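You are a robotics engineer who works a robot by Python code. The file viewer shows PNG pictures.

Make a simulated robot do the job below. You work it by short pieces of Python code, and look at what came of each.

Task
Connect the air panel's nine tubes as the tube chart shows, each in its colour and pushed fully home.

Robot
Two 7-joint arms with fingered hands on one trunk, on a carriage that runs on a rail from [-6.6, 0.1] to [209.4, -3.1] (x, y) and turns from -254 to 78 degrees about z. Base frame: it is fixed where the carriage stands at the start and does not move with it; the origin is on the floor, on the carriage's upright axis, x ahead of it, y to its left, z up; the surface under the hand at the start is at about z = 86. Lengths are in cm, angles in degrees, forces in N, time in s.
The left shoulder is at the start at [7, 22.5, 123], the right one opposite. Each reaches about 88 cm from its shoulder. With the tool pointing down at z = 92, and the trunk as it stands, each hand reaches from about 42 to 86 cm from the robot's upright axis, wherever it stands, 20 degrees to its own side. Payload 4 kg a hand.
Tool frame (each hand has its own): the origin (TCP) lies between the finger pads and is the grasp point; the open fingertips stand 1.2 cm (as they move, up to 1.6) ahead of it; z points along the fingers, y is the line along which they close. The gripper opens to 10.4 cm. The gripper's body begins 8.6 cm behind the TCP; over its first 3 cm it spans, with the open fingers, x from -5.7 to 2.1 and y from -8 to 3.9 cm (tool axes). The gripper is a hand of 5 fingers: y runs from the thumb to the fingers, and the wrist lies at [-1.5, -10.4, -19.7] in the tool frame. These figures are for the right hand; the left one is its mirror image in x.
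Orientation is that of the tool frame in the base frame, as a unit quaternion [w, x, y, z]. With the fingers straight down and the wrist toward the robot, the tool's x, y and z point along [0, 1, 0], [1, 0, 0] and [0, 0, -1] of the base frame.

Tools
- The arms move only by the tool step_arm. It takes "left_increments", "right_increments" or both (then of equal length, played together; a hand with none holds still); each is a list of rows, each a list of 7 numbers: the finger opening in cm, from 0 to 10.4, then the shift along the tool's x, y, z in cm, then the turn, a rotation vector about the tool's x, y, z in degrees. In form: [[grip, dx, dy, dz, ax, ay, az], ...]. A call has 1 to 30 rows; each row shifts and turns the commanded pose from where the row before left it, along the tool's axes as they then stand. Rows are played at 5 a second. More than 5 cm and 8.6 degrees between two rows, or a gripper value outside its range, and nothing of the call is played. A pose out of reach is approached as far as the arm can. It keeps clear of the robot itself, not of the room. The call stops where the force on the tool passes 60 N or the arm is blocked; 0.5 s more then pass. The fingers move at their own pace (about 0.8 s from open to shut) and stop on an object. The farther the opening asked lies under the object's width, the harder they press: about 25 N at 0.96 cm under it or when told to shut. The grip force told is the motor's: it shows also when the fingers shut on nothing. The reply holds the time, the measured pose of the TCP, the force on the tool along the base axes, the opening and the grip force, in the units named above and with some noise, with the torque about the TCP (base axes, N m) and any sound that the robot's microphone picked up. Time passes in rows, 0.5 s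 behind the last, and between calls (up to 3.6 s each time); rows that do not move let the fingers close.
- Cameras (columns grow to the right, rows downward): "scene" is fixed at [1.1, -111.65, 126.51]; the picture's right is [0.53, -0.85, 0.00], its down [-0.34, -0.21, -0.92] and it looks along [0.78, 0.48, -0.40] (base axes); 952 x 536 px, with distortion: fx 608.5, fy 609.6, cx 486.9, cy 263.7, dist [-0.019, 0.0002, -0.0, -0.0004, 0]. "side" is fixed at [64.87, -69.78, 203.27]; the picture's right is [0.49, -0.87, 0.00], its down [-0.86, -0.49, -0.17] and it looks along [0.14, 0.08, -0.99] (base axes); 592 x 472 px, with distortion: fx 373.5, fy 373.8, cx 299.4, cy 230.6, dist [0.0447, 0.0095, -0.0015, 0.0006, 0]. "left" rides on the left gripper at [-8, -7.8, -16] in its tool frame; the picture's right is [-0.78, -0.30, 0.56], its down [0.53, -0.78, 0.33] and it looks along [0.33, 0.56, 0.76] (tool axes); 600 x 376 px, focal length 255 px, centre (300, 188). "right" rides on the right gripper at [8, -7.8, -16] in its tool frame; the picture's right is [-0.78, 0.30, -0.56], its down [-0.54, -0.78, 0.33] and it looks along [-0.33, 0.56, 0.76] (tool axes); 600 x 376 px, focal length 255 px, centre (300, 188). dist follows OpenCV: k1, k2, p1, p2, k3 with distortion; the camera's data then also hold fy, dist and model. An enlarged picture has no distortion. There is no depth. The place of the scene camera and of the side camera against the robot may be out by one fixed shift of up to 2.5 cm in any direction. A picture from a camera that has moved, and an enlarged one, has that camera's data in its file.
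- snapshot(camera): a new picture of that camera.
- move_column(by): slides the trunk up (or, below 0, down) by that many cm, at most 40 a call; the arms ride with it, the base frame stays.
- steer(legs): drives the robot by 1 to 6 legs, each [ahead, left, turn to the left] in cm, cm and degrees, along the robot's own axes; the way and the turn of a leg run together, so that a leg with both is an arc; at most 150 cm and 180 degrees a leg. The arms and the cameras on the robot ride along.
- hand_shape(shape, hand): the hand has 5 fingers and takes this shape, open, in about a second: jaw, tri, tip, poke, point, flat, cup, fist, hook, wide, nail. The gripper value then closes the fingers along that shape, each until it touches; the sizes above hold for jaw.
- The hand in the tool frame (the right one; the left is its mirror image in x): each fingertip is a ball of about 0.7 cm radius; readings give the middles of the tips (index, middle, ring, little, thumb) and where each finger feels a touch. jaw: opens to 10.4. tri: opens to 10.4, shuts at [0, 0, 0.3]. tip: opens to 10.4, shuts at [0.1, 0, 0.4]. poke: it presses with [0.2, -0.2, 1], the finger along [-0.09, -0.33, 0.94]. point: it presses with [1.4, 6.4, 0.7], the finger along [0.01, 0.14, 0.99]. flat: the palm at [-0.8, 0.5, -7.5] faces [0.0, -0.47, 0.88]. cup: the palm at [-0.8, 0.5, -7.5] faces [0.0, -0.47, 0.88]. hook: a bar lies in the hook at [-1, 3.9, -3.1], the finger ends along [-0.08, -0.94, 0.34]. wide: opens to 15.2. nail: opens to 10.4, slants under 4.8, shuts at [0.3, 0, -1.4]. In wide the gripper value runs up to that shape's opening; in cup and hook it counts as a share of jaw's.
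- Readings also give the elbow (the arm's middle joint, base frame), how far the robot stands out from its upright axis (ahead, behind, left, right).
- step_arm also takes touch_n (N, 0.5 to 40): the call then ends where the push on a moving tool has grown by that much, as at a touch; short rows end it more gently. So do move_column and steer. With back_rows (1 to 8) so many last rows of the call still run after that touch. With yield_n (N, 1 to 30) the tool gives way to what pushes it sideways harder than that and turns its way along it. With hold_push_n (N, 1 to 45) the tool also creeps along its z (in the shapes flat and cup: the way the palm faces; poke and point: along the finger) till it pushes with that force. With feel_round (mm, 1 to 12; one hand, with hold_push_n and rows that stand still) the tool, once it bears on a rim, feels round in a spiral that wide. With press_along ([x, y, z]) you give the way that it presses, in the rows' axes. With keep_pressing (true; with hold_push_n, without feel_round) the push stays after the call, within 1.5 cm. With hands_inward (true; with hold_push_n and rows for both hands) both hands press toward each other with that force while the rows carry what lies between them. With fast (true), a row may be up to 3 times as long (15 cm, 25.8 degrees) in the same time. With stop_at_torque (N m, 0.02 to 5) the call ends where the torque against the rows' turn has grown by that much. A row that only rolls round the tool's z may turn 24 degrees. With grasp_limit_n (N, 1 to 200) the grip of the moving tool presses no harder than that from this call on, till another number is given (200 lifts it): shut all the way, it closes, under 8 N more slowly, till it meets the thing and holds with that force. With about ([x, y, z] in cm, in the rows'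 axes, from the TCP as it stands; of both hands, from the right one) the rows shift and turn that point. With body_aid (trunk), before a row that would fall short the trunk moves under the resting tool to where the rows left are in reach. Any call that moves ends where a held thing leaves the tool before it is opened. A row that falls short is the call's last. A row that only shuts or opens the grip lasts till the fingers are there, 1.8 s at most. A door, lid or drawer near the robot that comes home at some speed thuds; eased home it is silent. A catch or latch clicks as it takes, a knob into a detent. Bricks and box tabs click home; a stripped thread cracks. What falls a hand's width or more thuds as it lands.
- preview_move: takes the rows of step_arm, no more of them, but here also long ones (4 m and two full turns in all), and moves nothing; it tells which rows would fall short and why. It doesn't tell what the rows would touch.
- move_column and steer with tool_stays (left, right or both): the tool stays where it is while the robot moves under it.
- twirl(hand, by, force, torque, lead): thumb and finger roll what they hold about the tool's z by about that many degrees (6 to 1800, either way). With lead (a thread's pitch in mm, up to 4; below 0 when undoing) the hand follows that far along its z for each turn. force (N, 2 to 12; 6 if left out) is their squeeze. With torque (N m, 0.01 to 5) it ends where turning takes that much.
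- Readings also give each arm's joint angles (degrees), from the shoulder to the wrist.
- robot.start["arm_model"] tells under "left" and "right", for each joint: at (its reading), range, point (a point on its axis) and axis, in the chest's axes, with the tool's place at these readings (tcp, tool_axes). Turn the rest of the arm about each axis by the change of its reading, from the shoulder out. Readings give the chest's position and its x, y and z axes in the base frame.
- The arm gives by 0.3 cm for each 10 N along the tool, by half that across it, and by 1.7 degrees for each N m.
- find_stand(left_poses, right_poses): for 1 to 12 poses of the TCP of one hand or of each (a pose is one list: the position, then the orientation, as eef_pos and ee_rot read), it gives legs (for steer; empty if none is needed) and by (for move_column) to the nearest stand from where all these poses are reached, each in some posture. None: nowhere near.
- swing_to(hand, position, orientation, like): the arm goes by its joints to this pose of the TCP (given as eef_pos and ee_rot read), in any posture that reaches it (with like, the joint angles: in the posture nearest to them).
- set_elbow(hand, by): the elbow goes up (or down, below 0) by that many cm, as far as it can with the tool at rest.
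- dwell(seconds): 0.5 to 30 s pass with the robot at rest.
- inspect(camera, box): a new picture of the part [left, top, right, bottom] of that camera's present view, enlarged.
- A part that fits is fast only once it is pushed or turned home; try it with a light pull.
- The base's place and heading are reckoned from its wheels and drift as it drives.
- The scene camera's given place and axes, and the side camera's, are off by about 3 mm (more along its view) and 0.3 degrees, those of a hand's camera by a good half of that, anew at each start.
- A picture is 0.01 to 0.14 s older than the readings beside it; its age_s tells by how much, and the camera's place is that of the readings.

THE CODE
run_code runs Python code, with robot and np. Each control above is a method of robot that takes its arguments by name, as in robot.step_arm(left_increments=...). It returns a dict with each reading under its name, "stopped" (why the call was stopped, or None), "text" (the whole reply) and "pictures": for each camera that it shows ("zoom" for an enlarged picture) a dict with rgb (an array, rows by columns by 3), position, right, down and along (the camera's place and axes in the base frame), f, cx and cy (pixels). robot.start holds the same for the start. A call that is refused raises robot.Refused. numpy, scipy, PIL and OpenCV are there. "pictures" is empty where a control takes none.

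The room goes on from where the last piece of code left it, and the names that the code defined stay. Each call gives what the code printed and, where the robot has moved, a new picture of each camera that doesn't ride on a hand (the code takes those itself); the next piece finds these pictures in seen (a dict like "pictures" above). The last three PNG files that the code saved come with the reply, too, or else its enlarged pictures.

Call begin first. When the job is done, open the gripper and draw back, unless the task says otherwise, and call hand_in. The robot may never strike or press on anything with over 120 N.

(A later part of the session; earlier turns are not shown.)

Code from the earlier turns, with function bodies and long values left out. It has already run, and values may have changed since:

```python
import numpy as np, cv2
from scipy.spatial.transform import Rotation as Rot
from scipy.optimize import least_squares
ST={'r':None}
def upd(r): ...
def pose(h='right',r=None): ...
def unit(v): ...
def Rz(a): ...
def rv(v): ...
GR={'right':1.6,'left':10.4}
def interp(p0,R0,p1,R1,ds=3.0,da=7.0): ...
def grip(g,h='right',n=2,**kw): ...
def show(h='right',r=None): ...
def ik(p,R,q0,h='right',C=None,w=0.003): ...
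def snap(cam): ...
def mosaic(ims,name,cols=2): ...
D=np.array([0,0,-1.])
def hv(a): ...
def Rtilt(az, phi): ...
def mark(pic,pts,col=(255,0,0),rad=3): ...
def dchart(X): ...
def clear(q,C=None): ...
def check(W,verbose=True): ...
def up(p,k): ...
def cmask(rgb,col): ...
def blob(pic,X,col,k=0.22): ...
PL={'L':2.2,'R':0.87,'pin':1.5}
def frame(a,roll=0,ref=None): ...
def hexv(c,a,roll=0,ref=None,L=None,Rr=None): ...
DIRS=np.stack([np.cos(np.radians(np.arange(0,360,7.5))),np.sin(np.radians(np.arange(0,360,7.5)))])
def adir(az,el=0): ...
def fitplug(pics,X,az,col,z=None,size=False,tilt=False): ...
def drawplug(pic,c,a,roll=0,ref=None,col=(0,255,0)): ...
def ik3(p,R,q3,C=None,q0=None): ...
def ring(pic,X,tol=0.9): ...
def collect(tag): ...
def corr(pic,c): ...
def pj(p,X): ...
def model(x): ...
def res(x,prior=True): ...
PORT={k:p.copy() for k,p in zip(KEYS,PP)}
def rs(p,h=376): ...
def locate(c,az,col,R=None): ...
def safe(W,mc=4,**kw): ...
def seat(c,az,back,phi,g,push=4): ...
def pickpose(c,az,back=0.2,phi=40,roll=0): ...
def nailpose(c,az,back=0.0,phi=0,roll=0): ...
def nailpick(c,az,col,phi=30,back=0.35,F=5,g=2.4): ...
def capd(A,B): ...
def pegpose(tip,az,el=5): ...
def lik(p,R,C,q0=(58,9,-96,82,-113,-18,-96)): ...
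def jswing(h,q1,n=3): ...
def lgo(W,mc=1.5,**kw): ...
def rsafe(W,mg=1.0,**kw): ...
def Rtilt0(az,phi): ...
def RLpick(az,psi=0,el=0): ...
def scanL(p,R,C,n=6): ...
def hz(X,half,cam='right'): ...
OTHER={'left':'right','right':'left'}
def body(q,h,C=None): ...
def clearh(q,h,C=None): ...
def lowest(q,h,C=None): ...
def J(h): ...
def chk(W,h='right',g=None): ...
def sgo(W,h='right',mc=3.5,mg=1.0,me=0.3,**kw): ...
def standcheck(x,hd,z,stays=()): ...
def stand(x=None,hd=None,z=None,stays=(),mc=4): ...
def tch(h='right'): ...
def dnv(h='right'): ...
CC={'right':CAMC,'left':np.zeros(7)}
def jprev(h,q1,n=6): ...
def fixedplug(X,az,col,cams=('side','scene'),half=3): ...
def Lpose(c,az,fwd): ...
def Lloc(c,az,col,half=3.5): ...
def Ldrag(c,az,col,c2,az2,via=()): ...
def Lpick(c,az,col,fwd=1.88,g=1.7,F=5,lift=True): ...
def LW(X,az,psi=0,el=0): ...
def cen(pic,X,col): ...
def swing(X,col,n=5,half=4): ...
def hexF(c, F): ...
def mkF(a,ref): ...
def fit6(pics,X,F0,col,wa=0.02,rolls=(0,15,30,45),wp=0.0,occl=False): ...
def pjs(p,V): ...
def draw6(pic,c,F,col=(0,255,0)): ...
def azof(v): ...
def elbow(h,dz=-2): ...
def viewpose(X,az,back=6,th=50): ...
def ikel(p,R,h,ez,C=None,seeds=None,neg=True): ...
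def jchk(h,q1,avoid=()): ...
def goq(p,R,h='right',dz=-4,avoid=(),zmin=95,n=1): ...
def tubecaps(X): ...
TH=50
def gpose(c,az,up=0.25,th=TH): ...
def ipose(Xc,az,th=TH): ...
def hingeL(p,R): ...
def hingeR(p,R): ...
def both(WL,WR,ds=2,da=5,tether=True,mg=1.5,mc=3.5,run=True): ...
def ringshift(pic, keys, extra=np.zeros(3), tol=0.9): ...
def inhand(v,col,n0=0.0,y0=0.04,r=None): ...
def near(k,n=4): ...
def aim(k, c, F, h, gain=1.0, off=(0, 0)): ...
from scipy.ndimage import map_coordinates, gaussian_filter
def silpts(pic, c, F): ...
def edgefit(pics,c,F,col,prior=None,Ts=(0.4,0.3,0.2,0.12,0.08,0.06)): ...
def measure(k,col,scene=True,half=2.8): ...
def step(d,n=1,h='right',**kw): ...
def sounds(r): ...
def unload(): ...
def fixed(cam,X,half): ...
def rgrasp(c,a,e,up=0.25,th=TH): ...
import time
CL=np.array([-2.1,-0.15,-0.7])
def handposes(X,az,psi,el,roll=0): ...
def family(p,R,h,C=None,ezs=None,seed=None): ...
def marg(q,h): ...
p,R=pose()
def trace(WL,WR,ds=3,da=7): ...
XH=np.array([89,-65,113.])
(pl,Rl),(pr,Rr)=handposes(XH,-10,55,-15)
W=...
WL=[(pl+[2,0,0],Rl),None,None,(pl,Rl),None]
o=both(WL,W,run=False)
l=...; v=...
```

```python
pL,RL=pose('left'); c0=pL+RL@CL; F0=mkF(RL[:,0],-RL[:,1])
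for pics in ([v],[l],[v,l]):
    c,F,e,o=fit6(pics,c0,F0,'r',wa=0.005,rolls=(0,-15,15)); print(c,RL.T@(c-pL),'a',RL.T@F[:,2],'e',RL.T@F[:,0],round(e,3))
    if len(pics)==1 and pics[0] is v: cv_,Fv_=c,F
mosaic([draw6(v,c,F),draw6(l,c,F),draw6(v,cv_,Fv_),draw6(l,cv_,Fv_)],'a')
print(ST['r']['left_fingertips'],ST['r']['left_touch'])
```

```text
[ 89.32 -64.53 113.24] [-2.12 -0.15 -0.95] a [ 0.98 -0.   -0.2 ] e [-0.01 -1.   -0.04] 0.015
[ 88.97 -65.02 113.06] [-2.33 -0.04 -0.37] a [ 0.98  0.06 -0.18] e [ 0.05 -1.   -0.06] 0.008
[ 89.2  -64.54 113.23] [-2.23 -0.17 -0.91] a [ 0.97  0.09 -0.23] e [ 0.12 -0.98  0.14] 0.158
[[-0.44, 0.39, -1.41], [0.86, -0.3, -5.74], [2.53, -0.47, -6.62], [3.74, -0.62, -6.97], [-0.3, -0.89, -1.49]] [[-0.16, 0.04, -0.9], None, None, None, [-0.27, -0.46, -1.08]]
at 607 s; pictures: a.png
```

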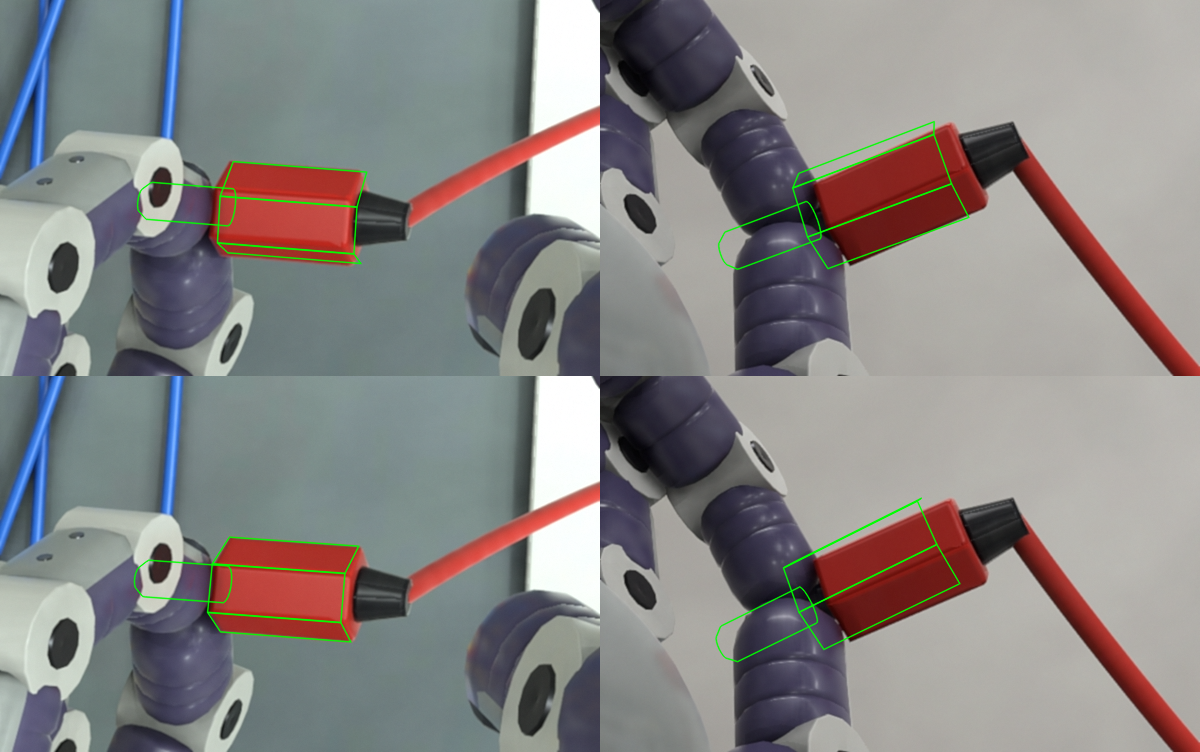

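```python
def bestk(F,e0):
    E=[F@[np.cos(k*np.pi/3),np.sin(k*np.pi/3),0] for k in range(6)]; return max(E,key=lambda e:e@e0)
c,F=cv_,Fv_; e=bestk(F,-RL[:,1]); pr,Rr=rgrasp(c,F[:,2],e)
print(chk([(pr-Rr[:,2]*5,Rr),(pr-Rr[:,2]*2.6,Rr),(pr,Rr)]))
sgo([(pr-Rr[:,2]*5,Rr),(pr-Rr[:,2]*2.6,Rr)],ds=1.2,da=3); upd(robot.dwell(seconds=0.5))
v=hz(c,2.8); c,F,er,o=fit6([v],c,mkF(F[:,2],e),'r',wa=0.005,rolls=(0,-15,15)); pL,RL=pose('left')
print(c,RL.T@(c-pL),'a',RL.T@F[:,2],'e',RL.T@F[:,0],round(er,3))
l=hz(c,4,'left'); s=fixed('scene',c,4)
mosaic([draw6(v,c,F),l,rs(draw6(s,c,F)),rs(fixed('side',c,8))],'a')
```

```text
{'chart': 19.7, 'err': 0.0, 'gap': 5.4, 'low': 117.7, 'jm': 44.6, 'q': [83, 51, -93, 78, 104, -64, 57], 'pv': 'every row is in reach'}
[ 89.18 -64.52 113.15] [-2.25 -0.26 -0.88] a [ 0.98 -0.01 -0.2 ] e [-0.02 -1.   -0.05] 0.018
at 609 s; pictures: scene, side, a.png
```

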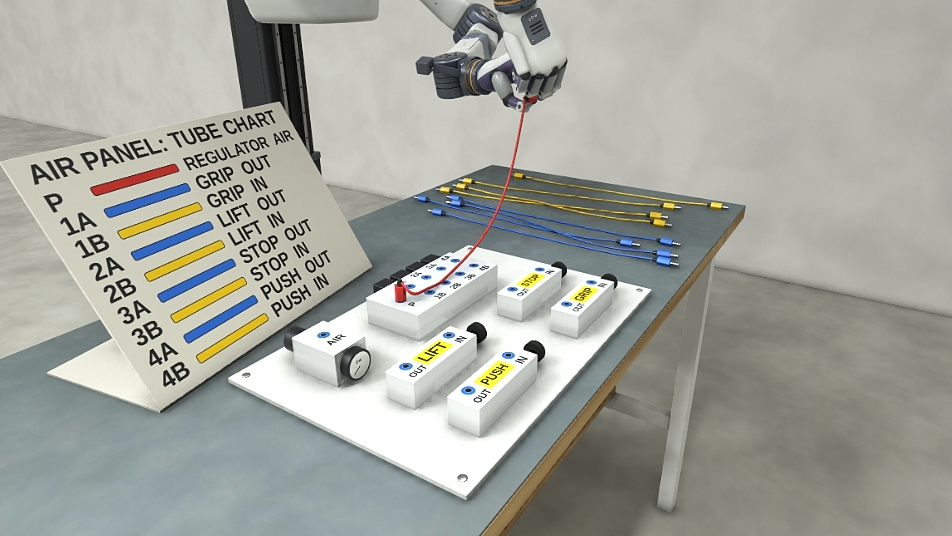

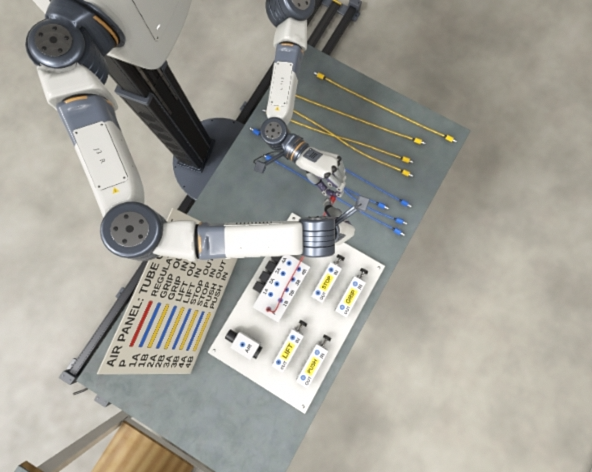

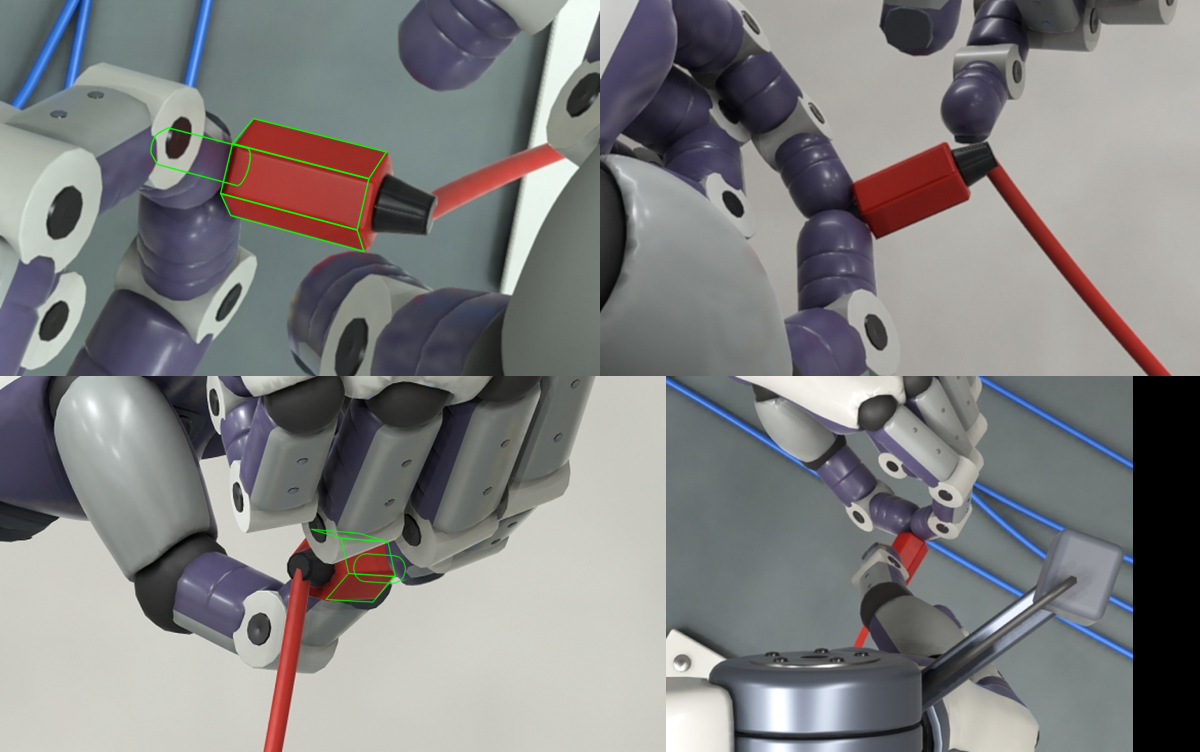

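```python
e=bestk(F,-RL[:,1]); pr,Rr=rgrasp(c,F[:,2],e)
sgo([(pr-Rr[:,2]*1.3,Rr),(pr,Rr)],ds=0.5,da=2,touch_n=3); upd(robot.dwell(seconds=0.5)); tch(); tch('left')
v=hz(c,2.8); l=hz(c,3,'left')
grip(1.7); tch(); v2=hz(c,2.8); l2=hz(c,3,'left')
p,R=pose(); print(R.T@(c-p))
mosaic([draw6(v,c,F),l,v2,l2],'a')
```

```text
r touch None  tips [0.03, 1.96, 0.35] [0.08, -2.14, 0.26] w 2.43 0.2 F [0.26, 0.33, 0.11]
   l touch [[-0.18, 0.01, -0.91], [-0.34, -0.45, -1.12]]  tips [-0.44, 0.39, -1.41] [-0.3, -0.89, -1.49] w 0.0 14.7 F [0.22, -0.26, -0.08]
   r touch [[0.02, 0.8, 0.38], None]  tips [0.0, 1.34, 0.33] [0.05, -1.27, 0.2] w 1.8 2.5 F [-0.33, -0.93, -0.35]
[ 0.35 -0.02  0.4 ]
at 613 s; pictures: scene, side, a.png
```

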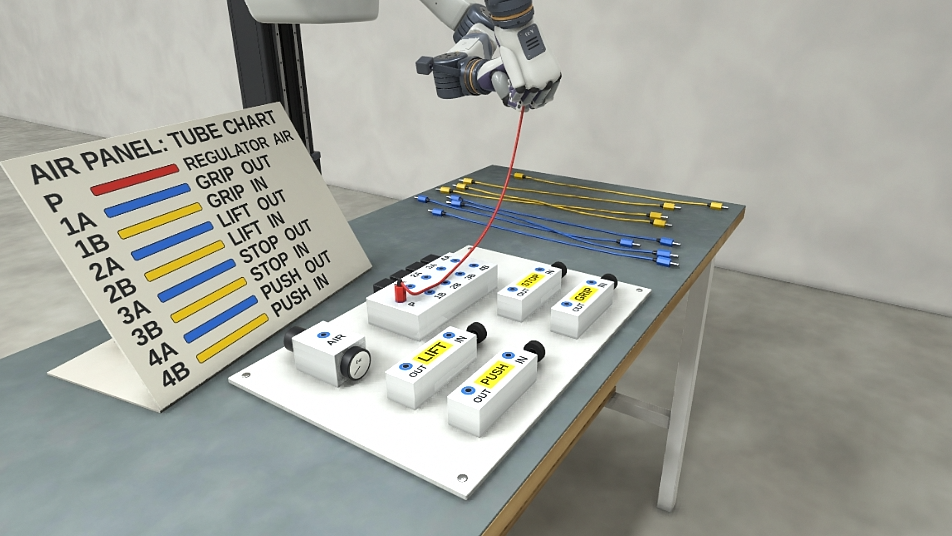

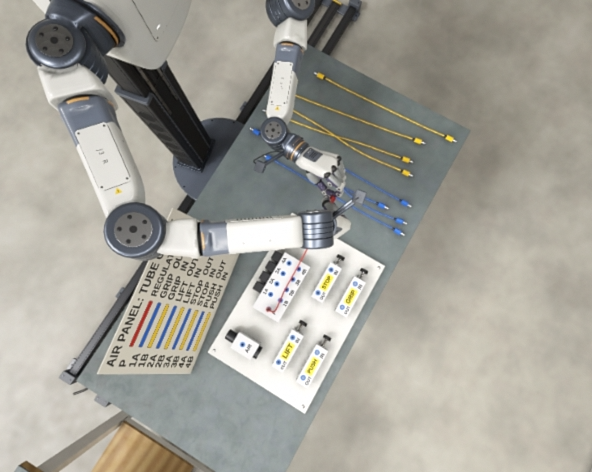

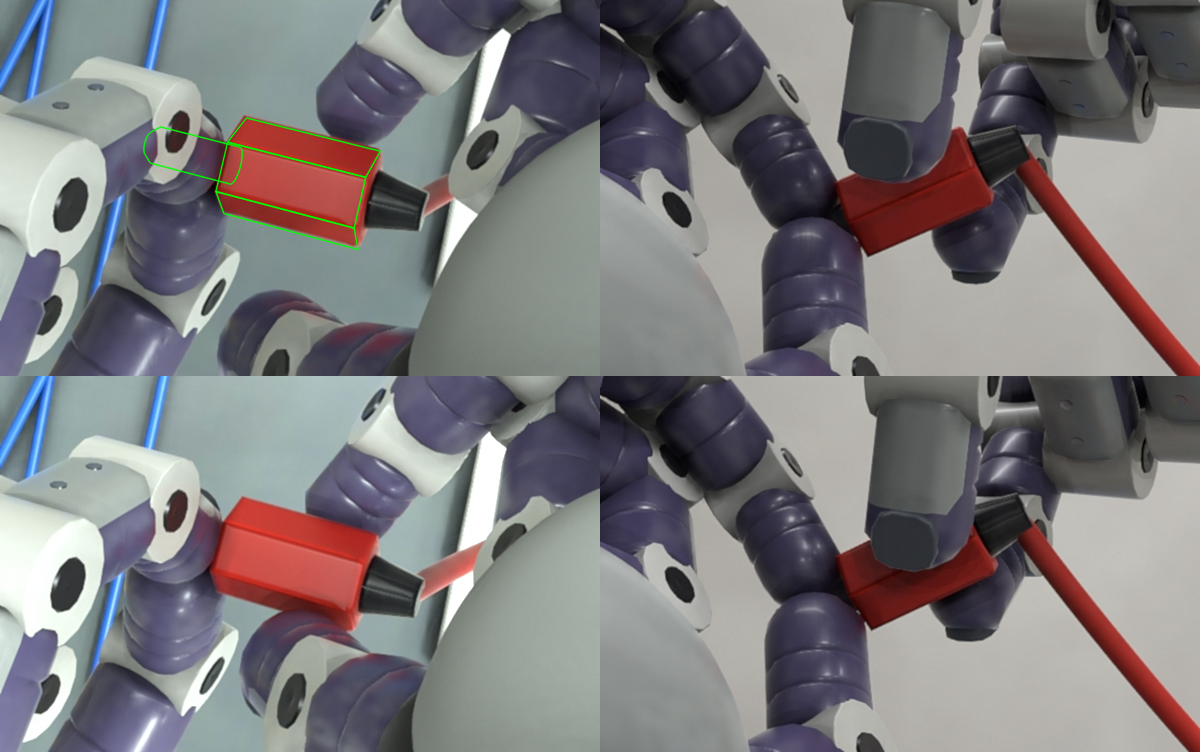

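```python
upd(robot.step_arm(right_increments=[[1.7,0,0.12,0,0,0,0]]))
for F_ in (4,10,18):
    grip(0,n=2,grasp_limit_n=F_); tch()
tch('left')
mosaic([hz(c,2.8),hz(c,3,'left')],'a')
```

```text
STOPPED: stopped in row 1 (right hand): the held thing left the tool; the commanded pose is now the measured one
   r touch [[0.07, 0.8, 0.41], [-0.02, -0.57, 0.25]]  tips [0.06, 1.29, 0.38] [0.02, -1.18, 0.18] w 1.34 3.5 F [0.04, -0.81, -0.03]
   r touch [[0.18, 0.8, 0.43], [0.02, -0.45, 0.22]]  tips [0.11, 1.24, 0.39] [0.0, -1.12, 0.19] w 1.22 9.8 F [0.47, -0.84, -0.29]
   r touch [[0.21, 0.81, 0.4], [-0.01, -0.59, 0.19]]  tips [0.22, 1.27, 0.45] [-0.01, -0.97, 0.25] w 1.03 18.1 F [-0.26, -0.78, -0.02]
   l touch [[-0.27, 0.0, -0.92], [-0.33, -0.38, -1.2]]  tips [-0.44, 0.39, -1.41] [-0.3, -0.89, -1.49] w 0.0 15.3 F [0.47, 0.89, 1.7]
at 617 s; pictures: scene, side, a.png
```

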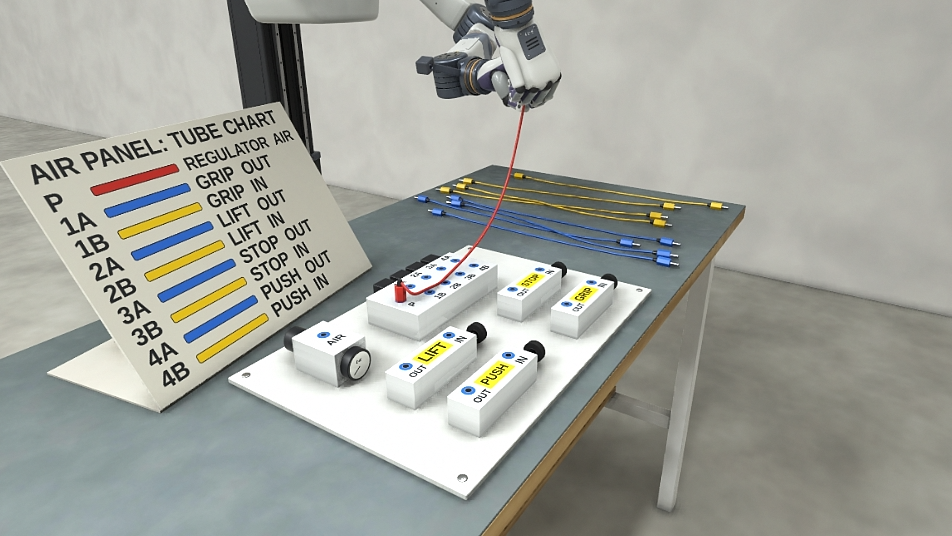

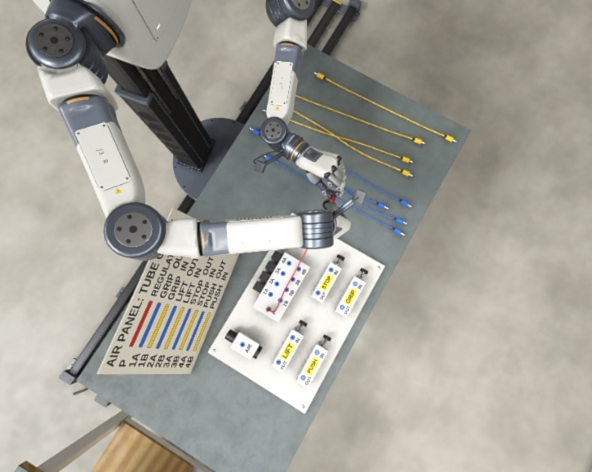

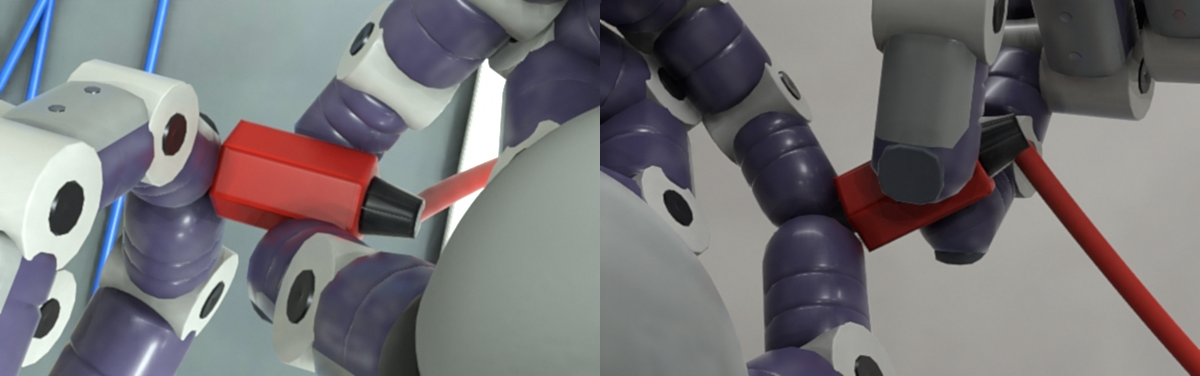

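```python
grip(0,n=2,grasp_limit_n=25); tch()
grip(2.0,'left',n=2); tch('left'); tch()
pL,RL=pose('left'); W=[(pL+RL@[1.0,0,-0.8],RL),(pL+RL@[5,0,-4],RL)]
print(chk(W,'left')); sgo(W,'left',ds=1.0); tch()
p,R=pose(); X=p+R@[0.4,0.1,0.6]; v=hz(X,2.8)
A0=np.array([np.sin(np.radians(TH)),0,np.cos(np.radians(TH))]); N0=np.array([-A0[2],0,A0[0]])
c,F,inl=edgefit([v],X,R@mkF(A0,N0),'r'); print(R.T@(c-p),R.T@F,inl)
mosaic([draw6(v,c,F),hz(X,3,'left')],'a')
```

```text
r touch [[0.07, 0.74, 0.42], [-0.01, -0.54, 0.23]]  tips [0.09, 1.15, 0.41] [-0.01, -0.97, 0.25] w 0.92 24.5 F [-0.29, -0.65, 0.39]
   l touch None  tips [-0.22, 1.74, -1.44] [-0.3, -1.76, -1.48] w 2.11 0.1 F [-0.03, 0.19, 0.37]
   r touch [[0.1, 0.76, 0.44], [0.02, -0.55, 0.22]]  tips [0.09, 1.15, 0.41] [0.19, -0.86, 0.24] w 0.91 25.0 F [-0.16, -0.22, -0.12]
{'chart': 21.7, 'err': 0.0, 'gap': 6.9, 'low': 109.2, 'jm': 21.5, 'q': [53, 7, -90, 87, -43, -63, 114], 'pv': 'every row is in reach'}
   r touch [[0.1, 0.79, 0.39], [0.09, -0.45, 0.22]]  tips [0.09, 1.15, 0.41] [0.19, -0.86, 0.24] w 0.91 25.4 F [0.1, 0.1, -0.7]
[0.37 0.08 0.64] [[-0.54  0.02  0.84]
 [ 0.   -1.    0.03]
 [ 0.84  0.02  0.54]] [33]
at 621 s; pictures: scene, side, a.png
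```

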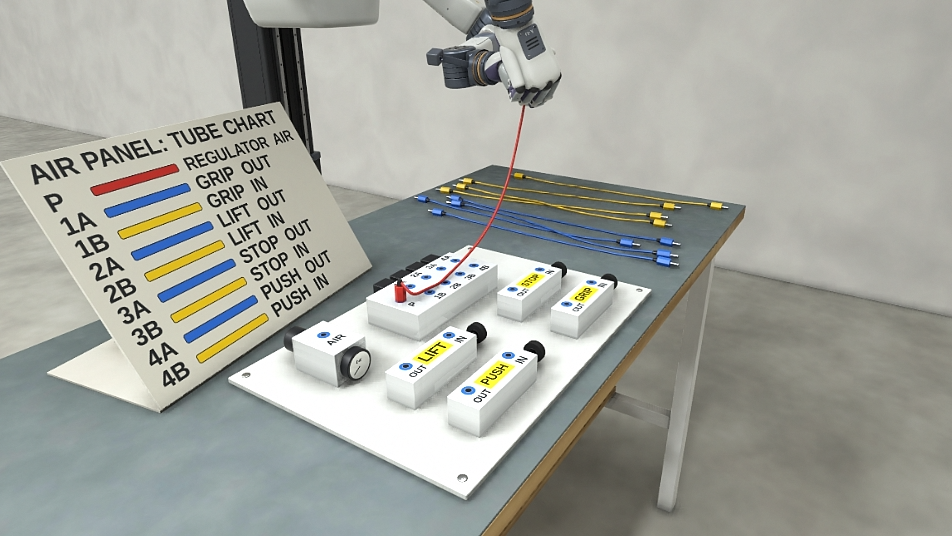

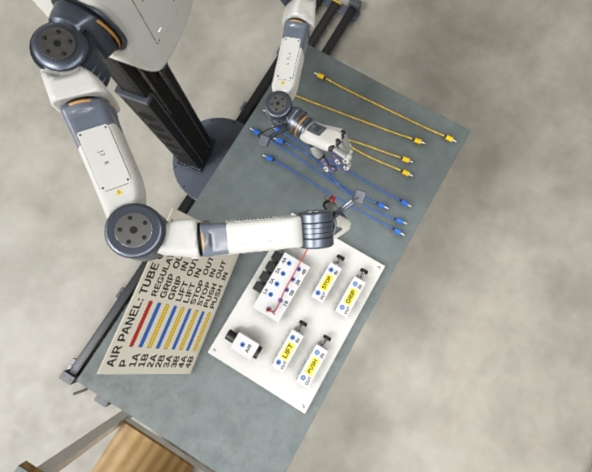

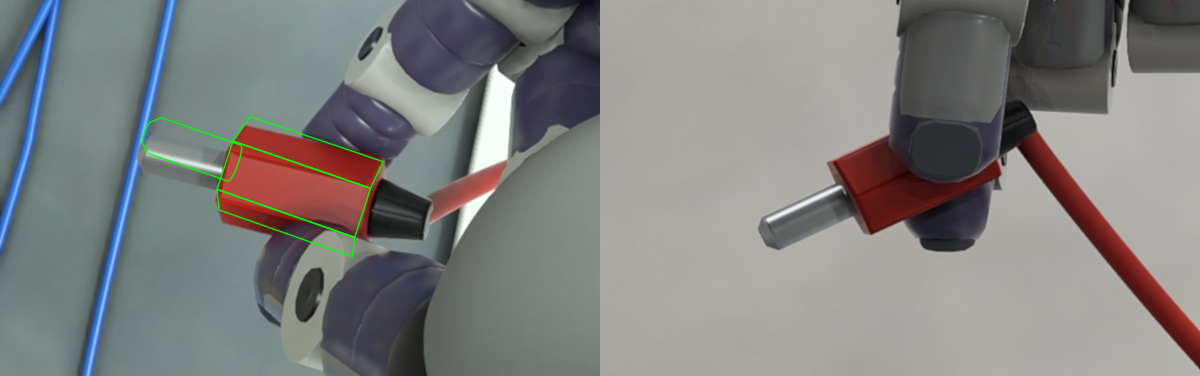

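```python
def tmid():
    t=ST['r']['right_touch']; return (np.array(t[0])+np.array(t[4]))/2
def fit_inhand(v,col,d=np.zeros(3),full=False):
    # v: right camera picture (position may be shifted by d); returns pose in the tool frame
    p,R=pose(); f=ST['r']['right_fingertips']; m=(np.array(f[0])+np.array(f[4]))/2; m[1]+=0.02
    b=blob(v,p+d+R@(m+A0*0.3),col); sup=(b[0]@DIRS).max(0)+0.5; Ft=mkF(A0,N0); out=[]
    def res(x,one=0.02):
        G=Ft@rv([x[3],x[4],0])@rv([0,0,x[5]]); e=((pjs(v,hexF(p+d+R@x[:3],R@G))@DIRS).max(0)-sup)/b[1]
        e=np.where(e>0,0.03*np.tanh(e/0.03),0.08*np.tanh(e/0.08)); g=G.T@(m-x[:3])
        return np.r_[e/0.04,g[1]/0.04,g[0]/0.12,x[3]/8,x[4]/8,x[5]/4]
    for yaw in (-8,0,8):
        for dx in (0.1,0.4):
            s=least_squares(res,np.r_[m+A0*dx,yaw,0,0],x_scale=[.1,.1,.1,3,3,5],max_nfev=30); x=s.x
            G=Ft@rv([x[3],x[4],0])@rv([0,0,x[5]])
            if any(np.linalg.norm(x[:3]-o[3][:3])<0.03 and np.abs(x[3:]-o[3][3:]).max()<1.5 for o in out): continue
            pr_=lambda c_,G_:[(G_.T@(p+d+R@m-c_))[1]/0.04,(G_.T@(p+d+R@m-c_))[0]/0.12]
            c,F,inl=edgefit([v],p+d+R@x[:3],R@G,col,prior=pr_,Ts=(0.3,0.2,0.12,0.08,0.06)); out.append((inl[0],R.T@(c-p-d),R.T@F,x))
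    out.sort(key=lambda o:-o[0])
    return out if full else out[0][:3]
t0=time.time(); out=fit_inhand(v,'r',full=True); print(time.time()-t0)
for o in out: print(o[0],o[1],o[2][:,2],o[3])
p,R=pose(); n_,ct,Ft=out[0][:3]; l=hz(X,3,'left')
mosaic([draw6(v,p+R@ct,R@Ft),draw6(l,p+R@ct,R@Ft)],'a')
```

```text
1.9039740562438965
34 [0.36 0.11 0.69] [ 0.77 -0.21  0.6 ] [ 0.41  0.1   0.57 -6.57  6.09  1.34]
31 [0.35 0.1  0.72] [ 0.77 -0.18  0.61] [ 0.35  0.08  0.65 -3.32  1.62  3.  ]
at 621 s; pictures: a.png
```

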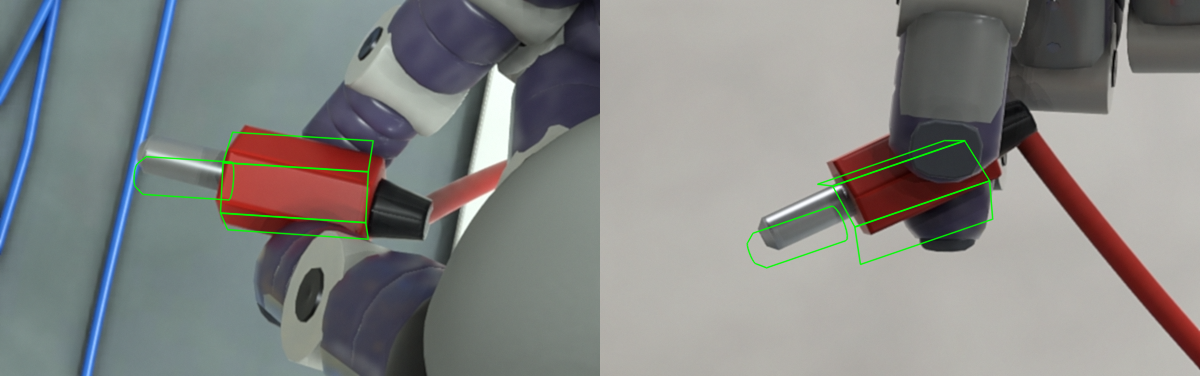

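```python
m=cmask(v['rgb'],'r'); I=gaussian_filter(v['rgb'].astype(float),(1,1,0)); g=np.sqrt((np.gradient(I,axis=0)**2+np.gradient(I,axis=1)**2).sum(2))
im=v['rgb'].copy(); b=blob(v,p+R@ct,'r'); cv2.polylines(im,[b[0].astype(np.int32)],True,(0,255,0),1)
mosaic([np.stack([m*255]*3,2),np.stack([np.clip(g*15,0,255).astype(np.uint8)]*3,2),im],'a'); print(v['f'],b[1], CC)
```

```text
1313.6510691179571 65.72985449689277 {'right': array([ 0.12,  0.04, -0.3 ,  0.13, -0.27, -0.08,  0.  ]), 'left': array([0., 0., 0., 0., 0., 0., 0.])}
at 621 s; pictures: a.png
```

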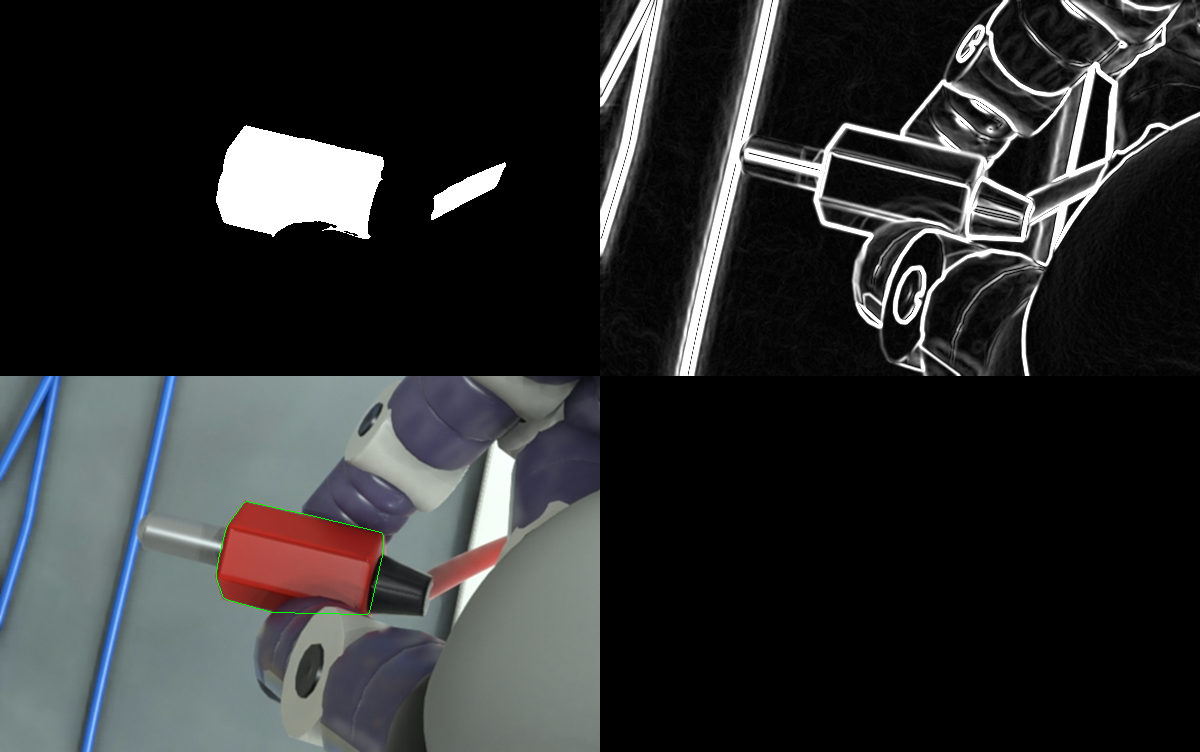

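```python
src='''
PL.update(L=2.19,R=0.755)
def outline(pic,c,F,occ=()):
    L=PL['L']/2; t=np.radians(np.arange(6)*60); Vb=np.array([[PL['R']*np.cos(a),PL['R']*np.sin(a),s] for s in(-L,L) for a in t])
    t=np.radians(np.arange(0,360,10)); cyl=lambda prof:np.array([[r*np.cos(a),r*np.sin(a),s] for s,r in prof for a in t])
    parts=[Vb,cyl(((L,.29),(L+PL['pin']-.14,.29),(L+PL['pin'],.17))),cyl(((-L,.44),(-L-.88,.29)))]
    s=pic['f']/((c-pic['position'])@pic['along']); H=[]
    for V in parts:
        uv=pjs(pic,c+V@F.T); H.append((V,uv,cv2.convexHull(uv.astype(np.float32),returnPoints=False)[:,0]))
    oc=[(pjs(pic,np.array(X))[0],r*pic['f']/((np.array(X)-pic['position'])@pic['along'])) for X,r in occ if (np.array(X)-c)@pic['along']<0]
    out=[]
    for kind,(V,uv,idx) in enumerate(H):
        cen_=uv[idx].mean(0); acc=0.0; step_=(0.09,0.06,0.08)[kind]*s
        for i,j in zip(idx,np.roll(idx,-1)):
            d=uv[j]-uv[i]; ln=np.linalg.norm(d)
            if ln<1e-6: continue
            n=np.array([d[1],-d[0]])/ln; n=n if n@((uv[i]+uv[j])/2-cen_)>0 else -n
            for a in np.arange(acc,ln,step_):
                if kind==0 and min(a,ln-a)<0.05*s: continue
                u=uv[i]+d*a/ln
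                if any(cv2.pointPolygonTest(H[k][1][H[k][2]].astype(np.float32),(float(u[0]),float(u[1])),True)>-0.06*s for k in range(3) if k!=kind): continue
                if any(np.linalg.norm(u-o)<r for o,r in oc): continue
                out.append((kind,V[i]+(V[j]-V[i])*a/ln,n))
            acc=(acc-ln)%step_
    return np.array([o[0] for o in out]),np.array([o[1] for o in out]),np.array([o[2] for o in out]),s
def pjv(pic,X):
    Y=X-pic['position']; z=Y@pic['along']; return pic['cx']+pic['f']*(Y@pic['right'])/z,pic['cy']+pic['f']*(Y@pic['down'])/z
def gmaps(pic,col,sig):
    M=gaussian_filter(cmask(pic['rgb'],col).astype(np.float32),sig); k=sig*2.507
    I=gaussian_filter(np.sqrt(pic['rgb'].astype(np.float32))*22,(1,1,0)); gy,gx=np.gradient(I,axis=(0,1))
    a,b,c_=(gx*gx).sum(2),(gx*gy).sum(2),(gy*gy).sum(2); m=a+c_+1e-6; w=np.tanh(np.sqrt(m)/7)/m
    T=[gaussian_filter(z*w,max(0.3,sig-1)) for z in (a-c_,2*b)]
    my,mx=np.gradient(M); return mx*k,my*k,T[0]*max(1,sig/2),T[1]*max(1,sig/2)
def cem(pics,c,F,col,sd,prior=None,occ=(),N=1500,sigs=(0.1,0.1,0.06,0.06,0.035,0.035,0.02,0.02,0.015),seed=0):
    # sd: spreads in the plug frame (3 shifts, 3 turns)
    rng=np.random.default_rng(seed); mu=np.zeros(6); C=np.diag(np.array(sd,float)**2); cache={}
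    for it,sg in enumerate(sigs):
        Xs=rng.multivariate_normal(mu,C,N*(3 if it==0 else 1)); Xs[0]=mu; G=F@Rot.from_rotvec(Xs[:,3:],degrees=True).as_matrix(); cs=c+Xs[:,:3]@F.T; sc=np.zeros(len(Xs)); parts=[]
        for ip,pic in enumerate(pics):
            K,P,Nn,s=outline(pic,cs[0],G[0],occ)
            if (ip,sg) not in cache: cache[ip,sg]=gmaps(pic,col,max(1.0,sg*s))
            mx,my,t0,t1=cache[ip,sg]; u,v=pjv(pic,cs[:,None]+np.einsum('nij,kj->nki',G,P)); u=u.astype(np.float32); v=v.astype(np.float32)
            g=lambda A:cv2.remap(A,u,v,cv2.INTER_LINEAR,borderValue=0)
            eb=np.clip(-(g(mx)*Nn[:,0]+g(my)*Nn[:,1]),0,1); eg=np.clip(g(t0)*(Nn[:,0]**2-Nn[:,1]**2)+g(t1)*2*Nn[:,0]*Nn[:,1],0,1.2)
            e=np.where(K==0,eb,0.7*eg); sc+=e.sum(1); parts.append([round(float(e[0,K==k].mean()),2) if (K==k).any() else None for k in range(3)])
        sc-=0.5*((Xs/np.array(sd))**2).sum(1)*0.5
        if prior is not None: sc-=0.5*prior(cs,G)
        el=Xs[np.argsort(-sc)[:max(25,len(Xs)//40)]]; mu=el[:12].mean(0); C=1.5*np.cov(el.T)+np.diag((np.array([.008]*3+[.25]*3))**2)
    return c+F@mu[:3],F@rv(mu[3:]),parts
def fit_inhand(v,col,d=np.zeros(3),extra_pics=(),start=None):
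    p,R=pose(); f=np.array(ST['r']['right_fingertips']); m=(f[0]+f[4])/2; m[1]+=0.03; M=p+d+R@m
    def prior(cs,G):
        g=np.einsum('nij,ni->nj',G,M-cs); return (g[:,1]/0.04)**2+(g[:,0]/0.12)**2
    c0,F0,sd=(M+R@A0*0.3,R@mkF(A0,N0),[.12,.05,.2,6,6,4]) if start is None else (p+d+R@start[0],R@start[1],[.08,.05,.1,3,3,3])
    c,F,sc=cem([v]+list(extra_pics),c0,F0,col,sd,prior,occ=[(p+d+R@f[4],0.85),(p+d+R@(f[4]+[0,-0.6,-0.9]),0.95),(p+d+R@f[0],0.85)])
    return R.T@(c-p-d),R.T@F,sc
'''
open('lib7.py','w').write(src); exec(src)
t0=time.time(); ct,Ft,sc=fit_inhand(v,'r'); print(time.time()-t0,ct,Ft[:,2],Ft[:,0],sc)
mosaic([draw6(v,p+R@ct,R@Ft),draw6(l,p+R@ct,R@Ft)],'a')
```

```text
1.1606731414794922 [0.31 0.08 0.74] [ 0.82 -0.06  0.57] [-0.57 -0.08  0.82] [[0.72, 0.4, 0.65]]
at 621 s; pictures: a.png
```

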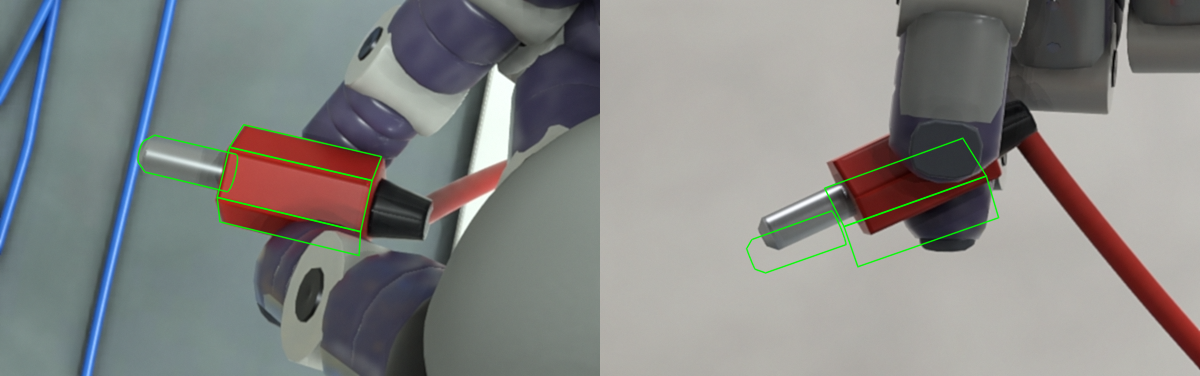

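```python
src='''
def alignpic(pic,c,F,col,occ=(),sd=0.4):
    d=(c-pic['position'])@pic['along']
    def prior(cs,G): return (((cs-c)@unit(c-pic['position']))/0.1)**2
    c2,F2,sc=cem([pic],c,F,col,[sd,sd,sd,4,4,2],prior,occ,sigs=(0.2,0.15,0.1,0.1,0.06,0.06,0.035,0.035,0.02,0.02))
    q=dict(pic); q['position']=pic['position']-(c2-c); return q,c2-c,F2,sc
def rocc(d=np.zeros(3)):
    p,R=pose(); f=np.array(ST['r']['right_fingertips']); return [(p+d+R@f[4],0.85),(p+d+R@(f[4]+[0,-0.6,-0.9]),0.95),(p+d+R@f[0],0.85),(p+d+R@(f[0]+[0,0.6,-0.9]),0.95)]
'''
open('lib7.py','a').write(src); exec(src)
l2,dl,F2,sc=alignpic(l,p+R@ct,R@Ft,'r',rocc()); print(dl,pose('left')[1].T@dl,R.T@F2[:,2],sc)
ct,Ft,sc=fit_inhand(v,'r',extra_pics=[l2],start=(ct,Ft)); print(ct,Ft[:,2],Ft[:,0],sc,np.degrees(np.arctan2(Ft[0,2],Ft[2,2])))
mosaic([draw6(v,p+R@ct,R@Ft),draw6(l2,p+R@ct,R@Ft)],'a')
HELD={'c':ct,'F':Ft}
# reach study for AIR
for bx,hd in ((102.6,-80),(95,-80),(102.6,-65),(95,-65)):
    C=(np.array([bx,-1.4,140]),Rz(hd)); o=[]
    for az in (180,165,150,135):
        pp,RR=ipose(PORT['AIR']+[0,0,1.1],az); q=ikel(pp,RR,'right',134,C,seeds=[[66,55,-112,84,13,-70,65]])
        o.append(None if q is None else (az,np.round(q).astype(int).tolist(),round(clearh(q,'right',C),1)))
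    print(bx,hd,o)
```

```text
[-0.24 -0.14  0.47] [-0.33  0.43 -0.08] [ 0.74 -0.12  0.66] [[0.6, 0.68, 0.44]]
[0.3  0.08 0.74] [ 0.78 -0.03  0.63] [-0.63 -0.06  0.77] [[0.76, 0.33, 0.63], [0.56, 0.68, 0.17]] 50.96765453925593
102.6 -80 [(180, [76, 59, -139, 71, 10, -48, 81], np.float64(7.1)), (165, [77, 52, -142, 64, 31, -54, 79], np.float64(10.2)), (150, [74, 45, -142, 52, 51, -58, 74], np.float64(12.3)), (135, [68, 36, -142, 30, 74, -62, 64], np.float64(11.9))]
95 -80 [(180, [77, 55, -138, 79, 14, -59, 80], np.float64(7.5)), (165, [79, 47, -142, 72, 33, -64, 82], np.float64(10.8)), (150, [77, 40, -142, 60, 52, -67, 79], np.float64(13.1)), (135, [73, 33, -142, 43, 70, -70, 73], np.float64(13.7))]
102.6 -65 [(180, [29, 82, -88, 77, 1, -49, 80], np.float64(7.1)), (165, [60, 76, -121, 71, 21, -55, 81], np.float64(10.8)), (150, [72, 66, -142, 62, 46, -57, 82], np.float64(14.6)), (135, [69, 58, -142, 47, 68, -60, 75], np.float64(16.3))]
95 -65 [(180, [49, 79, -107, 86, 5, -60, 80], np.float64(7.6)), (165, [66, 72, -125, 80, 23, -66, 82], np.float64(11.1)), (150, [74, 64, -136, 71, 44, -68, 84], np.float64(14.6)), (135, [74, 56, -142, 58, 65, -69, 82], np.float64(16.3))]
at 621 s; pictures: a.png
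```

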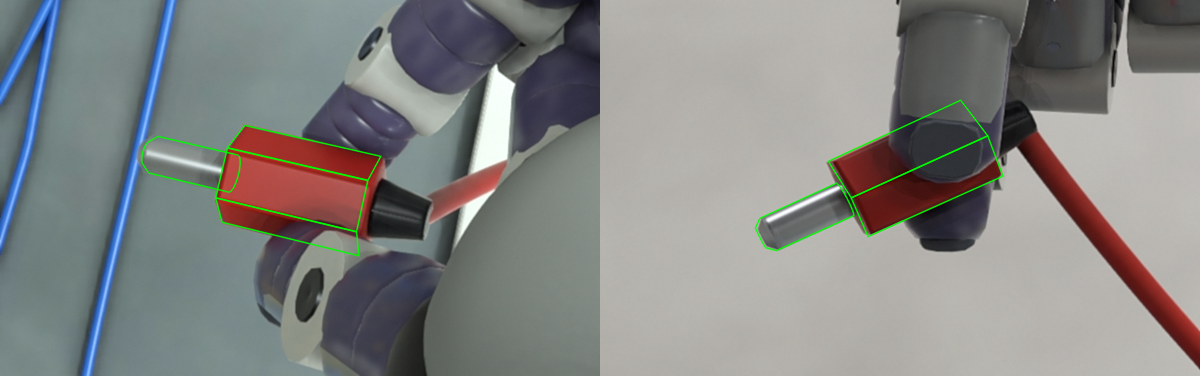

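```python
def hpose(Xc,az):
    # right pose with the held plug upright, centre at Xc, fingers toward az
    Ft=HELD['F']; a=Ft[:,2]; e=unit(N0-(N0@a)*a); T=np.stack([e,np.cross(a,e),a],1); h=hv(az); Wm=np.stack([h,np.cross(D,h),D],1)
    R=Wm@T.T; return np.array(Xc,float)-R@HELD['c'],R
pL,RL=pose('left')
WL=[(pL+[10,4,2],RL),None,None,None,None,None]
W=[None,(np.array([76,-64,117.]),Rtilt0(0,10)),hpose([60,-57,124],175),hpose([47,-53,120],165),hpose([42,-55,107],155),hpose(PORT['AIR']+[0,0,6],150)]
trace(WL,W); print(chk(W[1:]+[hpose(PORT['AIR']+[0,0,1],150)])['pv'])
```

```text
0 gap 14.7 ((3, 3), 1) 4 chart 19.3 err 0.0 |q6| 66 jm 35 L [53, 26, -89, 107, -41, -64, 111] R [83, 51, -92, 77, 105, -66, 57]
1 gap 23.7 ((3, 2), 1) 7 chart 19.8 err 0.0 |q6| 52 jm 37 L [53, 26, -89, 107, -41, -64, 111] R [89, 74, -95, 106, 66, -52, 54]
2 gap 20.9 ((4, 4), 8) 9 chart 21.3 err 0.0 |q6| 58 jm 15 L [53, 26, -89, 107, -41, -64, 111] R [98, 77, -103, 122, 30, -100, 39]
3 gap 23.0 ((4, 4), 1) 5 chart 18.2 err 0.0 |q6| 89 jm 17 L [53, 26, -89, 107, -41, -64, 111] R [95, 91, -106, 115, 25, -89, 38]
4 gap 31.4 ((4, 0), 1) 5 chart 11.7 err 0.0 |q6| 79 jm 28 L [53, 26, -89, 107, -41, -64, 111] R [82, 78, -114, 93, 24, -79, 58]
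5 gap 30.4 ((4, 0), 4) 4 chart 11.2 err 0.0 |q6| 72 jm 32 L [53, 26, -89, 107, -41, -64, 111] R [70, 56, -114, 63, 32, -72, 65]
every row is in reach
at 621 s; pictures: scene, side
```

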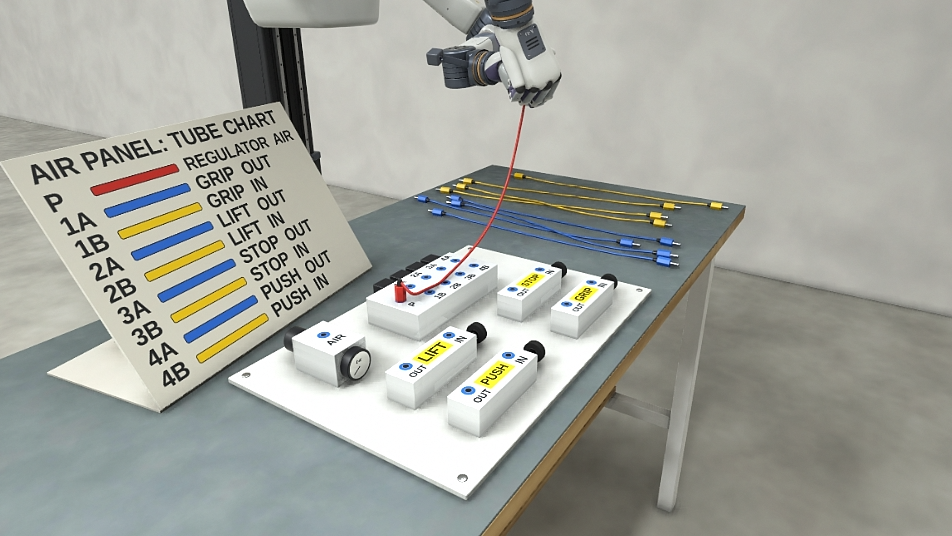

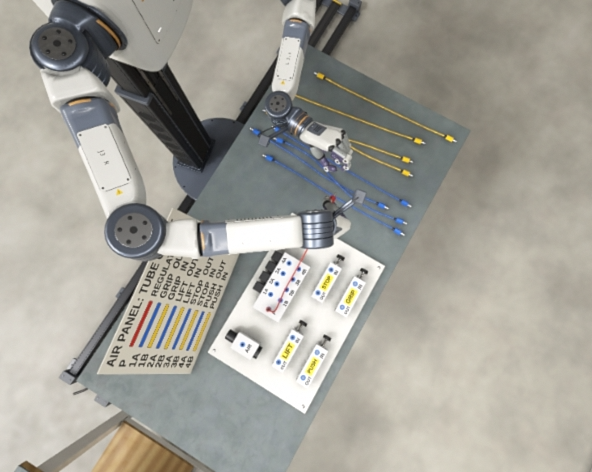

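```python
def views(X=None,half=22,name='a',more=()):
    X=np.array([60,-68,95.]) if X is None else np.array(X,float)
    mosaic([rs(fixed('scene',X,half),420),rs(fixed('side',X,half*1.15),420)]+[rs(m,420) if isinstance(m,dict) else m for m in more],name)
sgo(WL[:1],'left'); sgo(W[1:3],ds=2,da=5); a1=fixed('scene',[60,-62,108],24); tch()
sgo(W[3:4],ds=1.5,da=5); tch(); show()
views([52,-60,105],24,more=[a1,snap('right')])
```

```text
r touch [[0.08, 0.77, 0.3], [0.0, -0.52, 0.24]]  tips [0.09, 1.15, 0.41] [0.02, -0.87, 0.21] w 0.87 24.7 F [-0.3, 1.3, -0.3]
   r touch [[0.14, 0.82, 0.38], [0.01, -0.52, 0.23]]  tips [0.09, 1.15, 0.41] [0.02, -0.87, 0.21] w 0.87 24.1 F [0.4, -0.2, 0.2]
right p [ 47.14 -53.02 120.69] z [-0.76  0.19 -0.63] y [-0.26 -0.97  0.02] F [0.4, -0.2, 0.2] w 0.87 24.1 q [87.3, 91.3, -99.2, 115.1, 24.4, -88.5, 38.4] el [48.13, -19.14, 140.02] base [102.63, -1.4, -80.2] 140.72
at 630 s; pictures: scene, side, a.png
```

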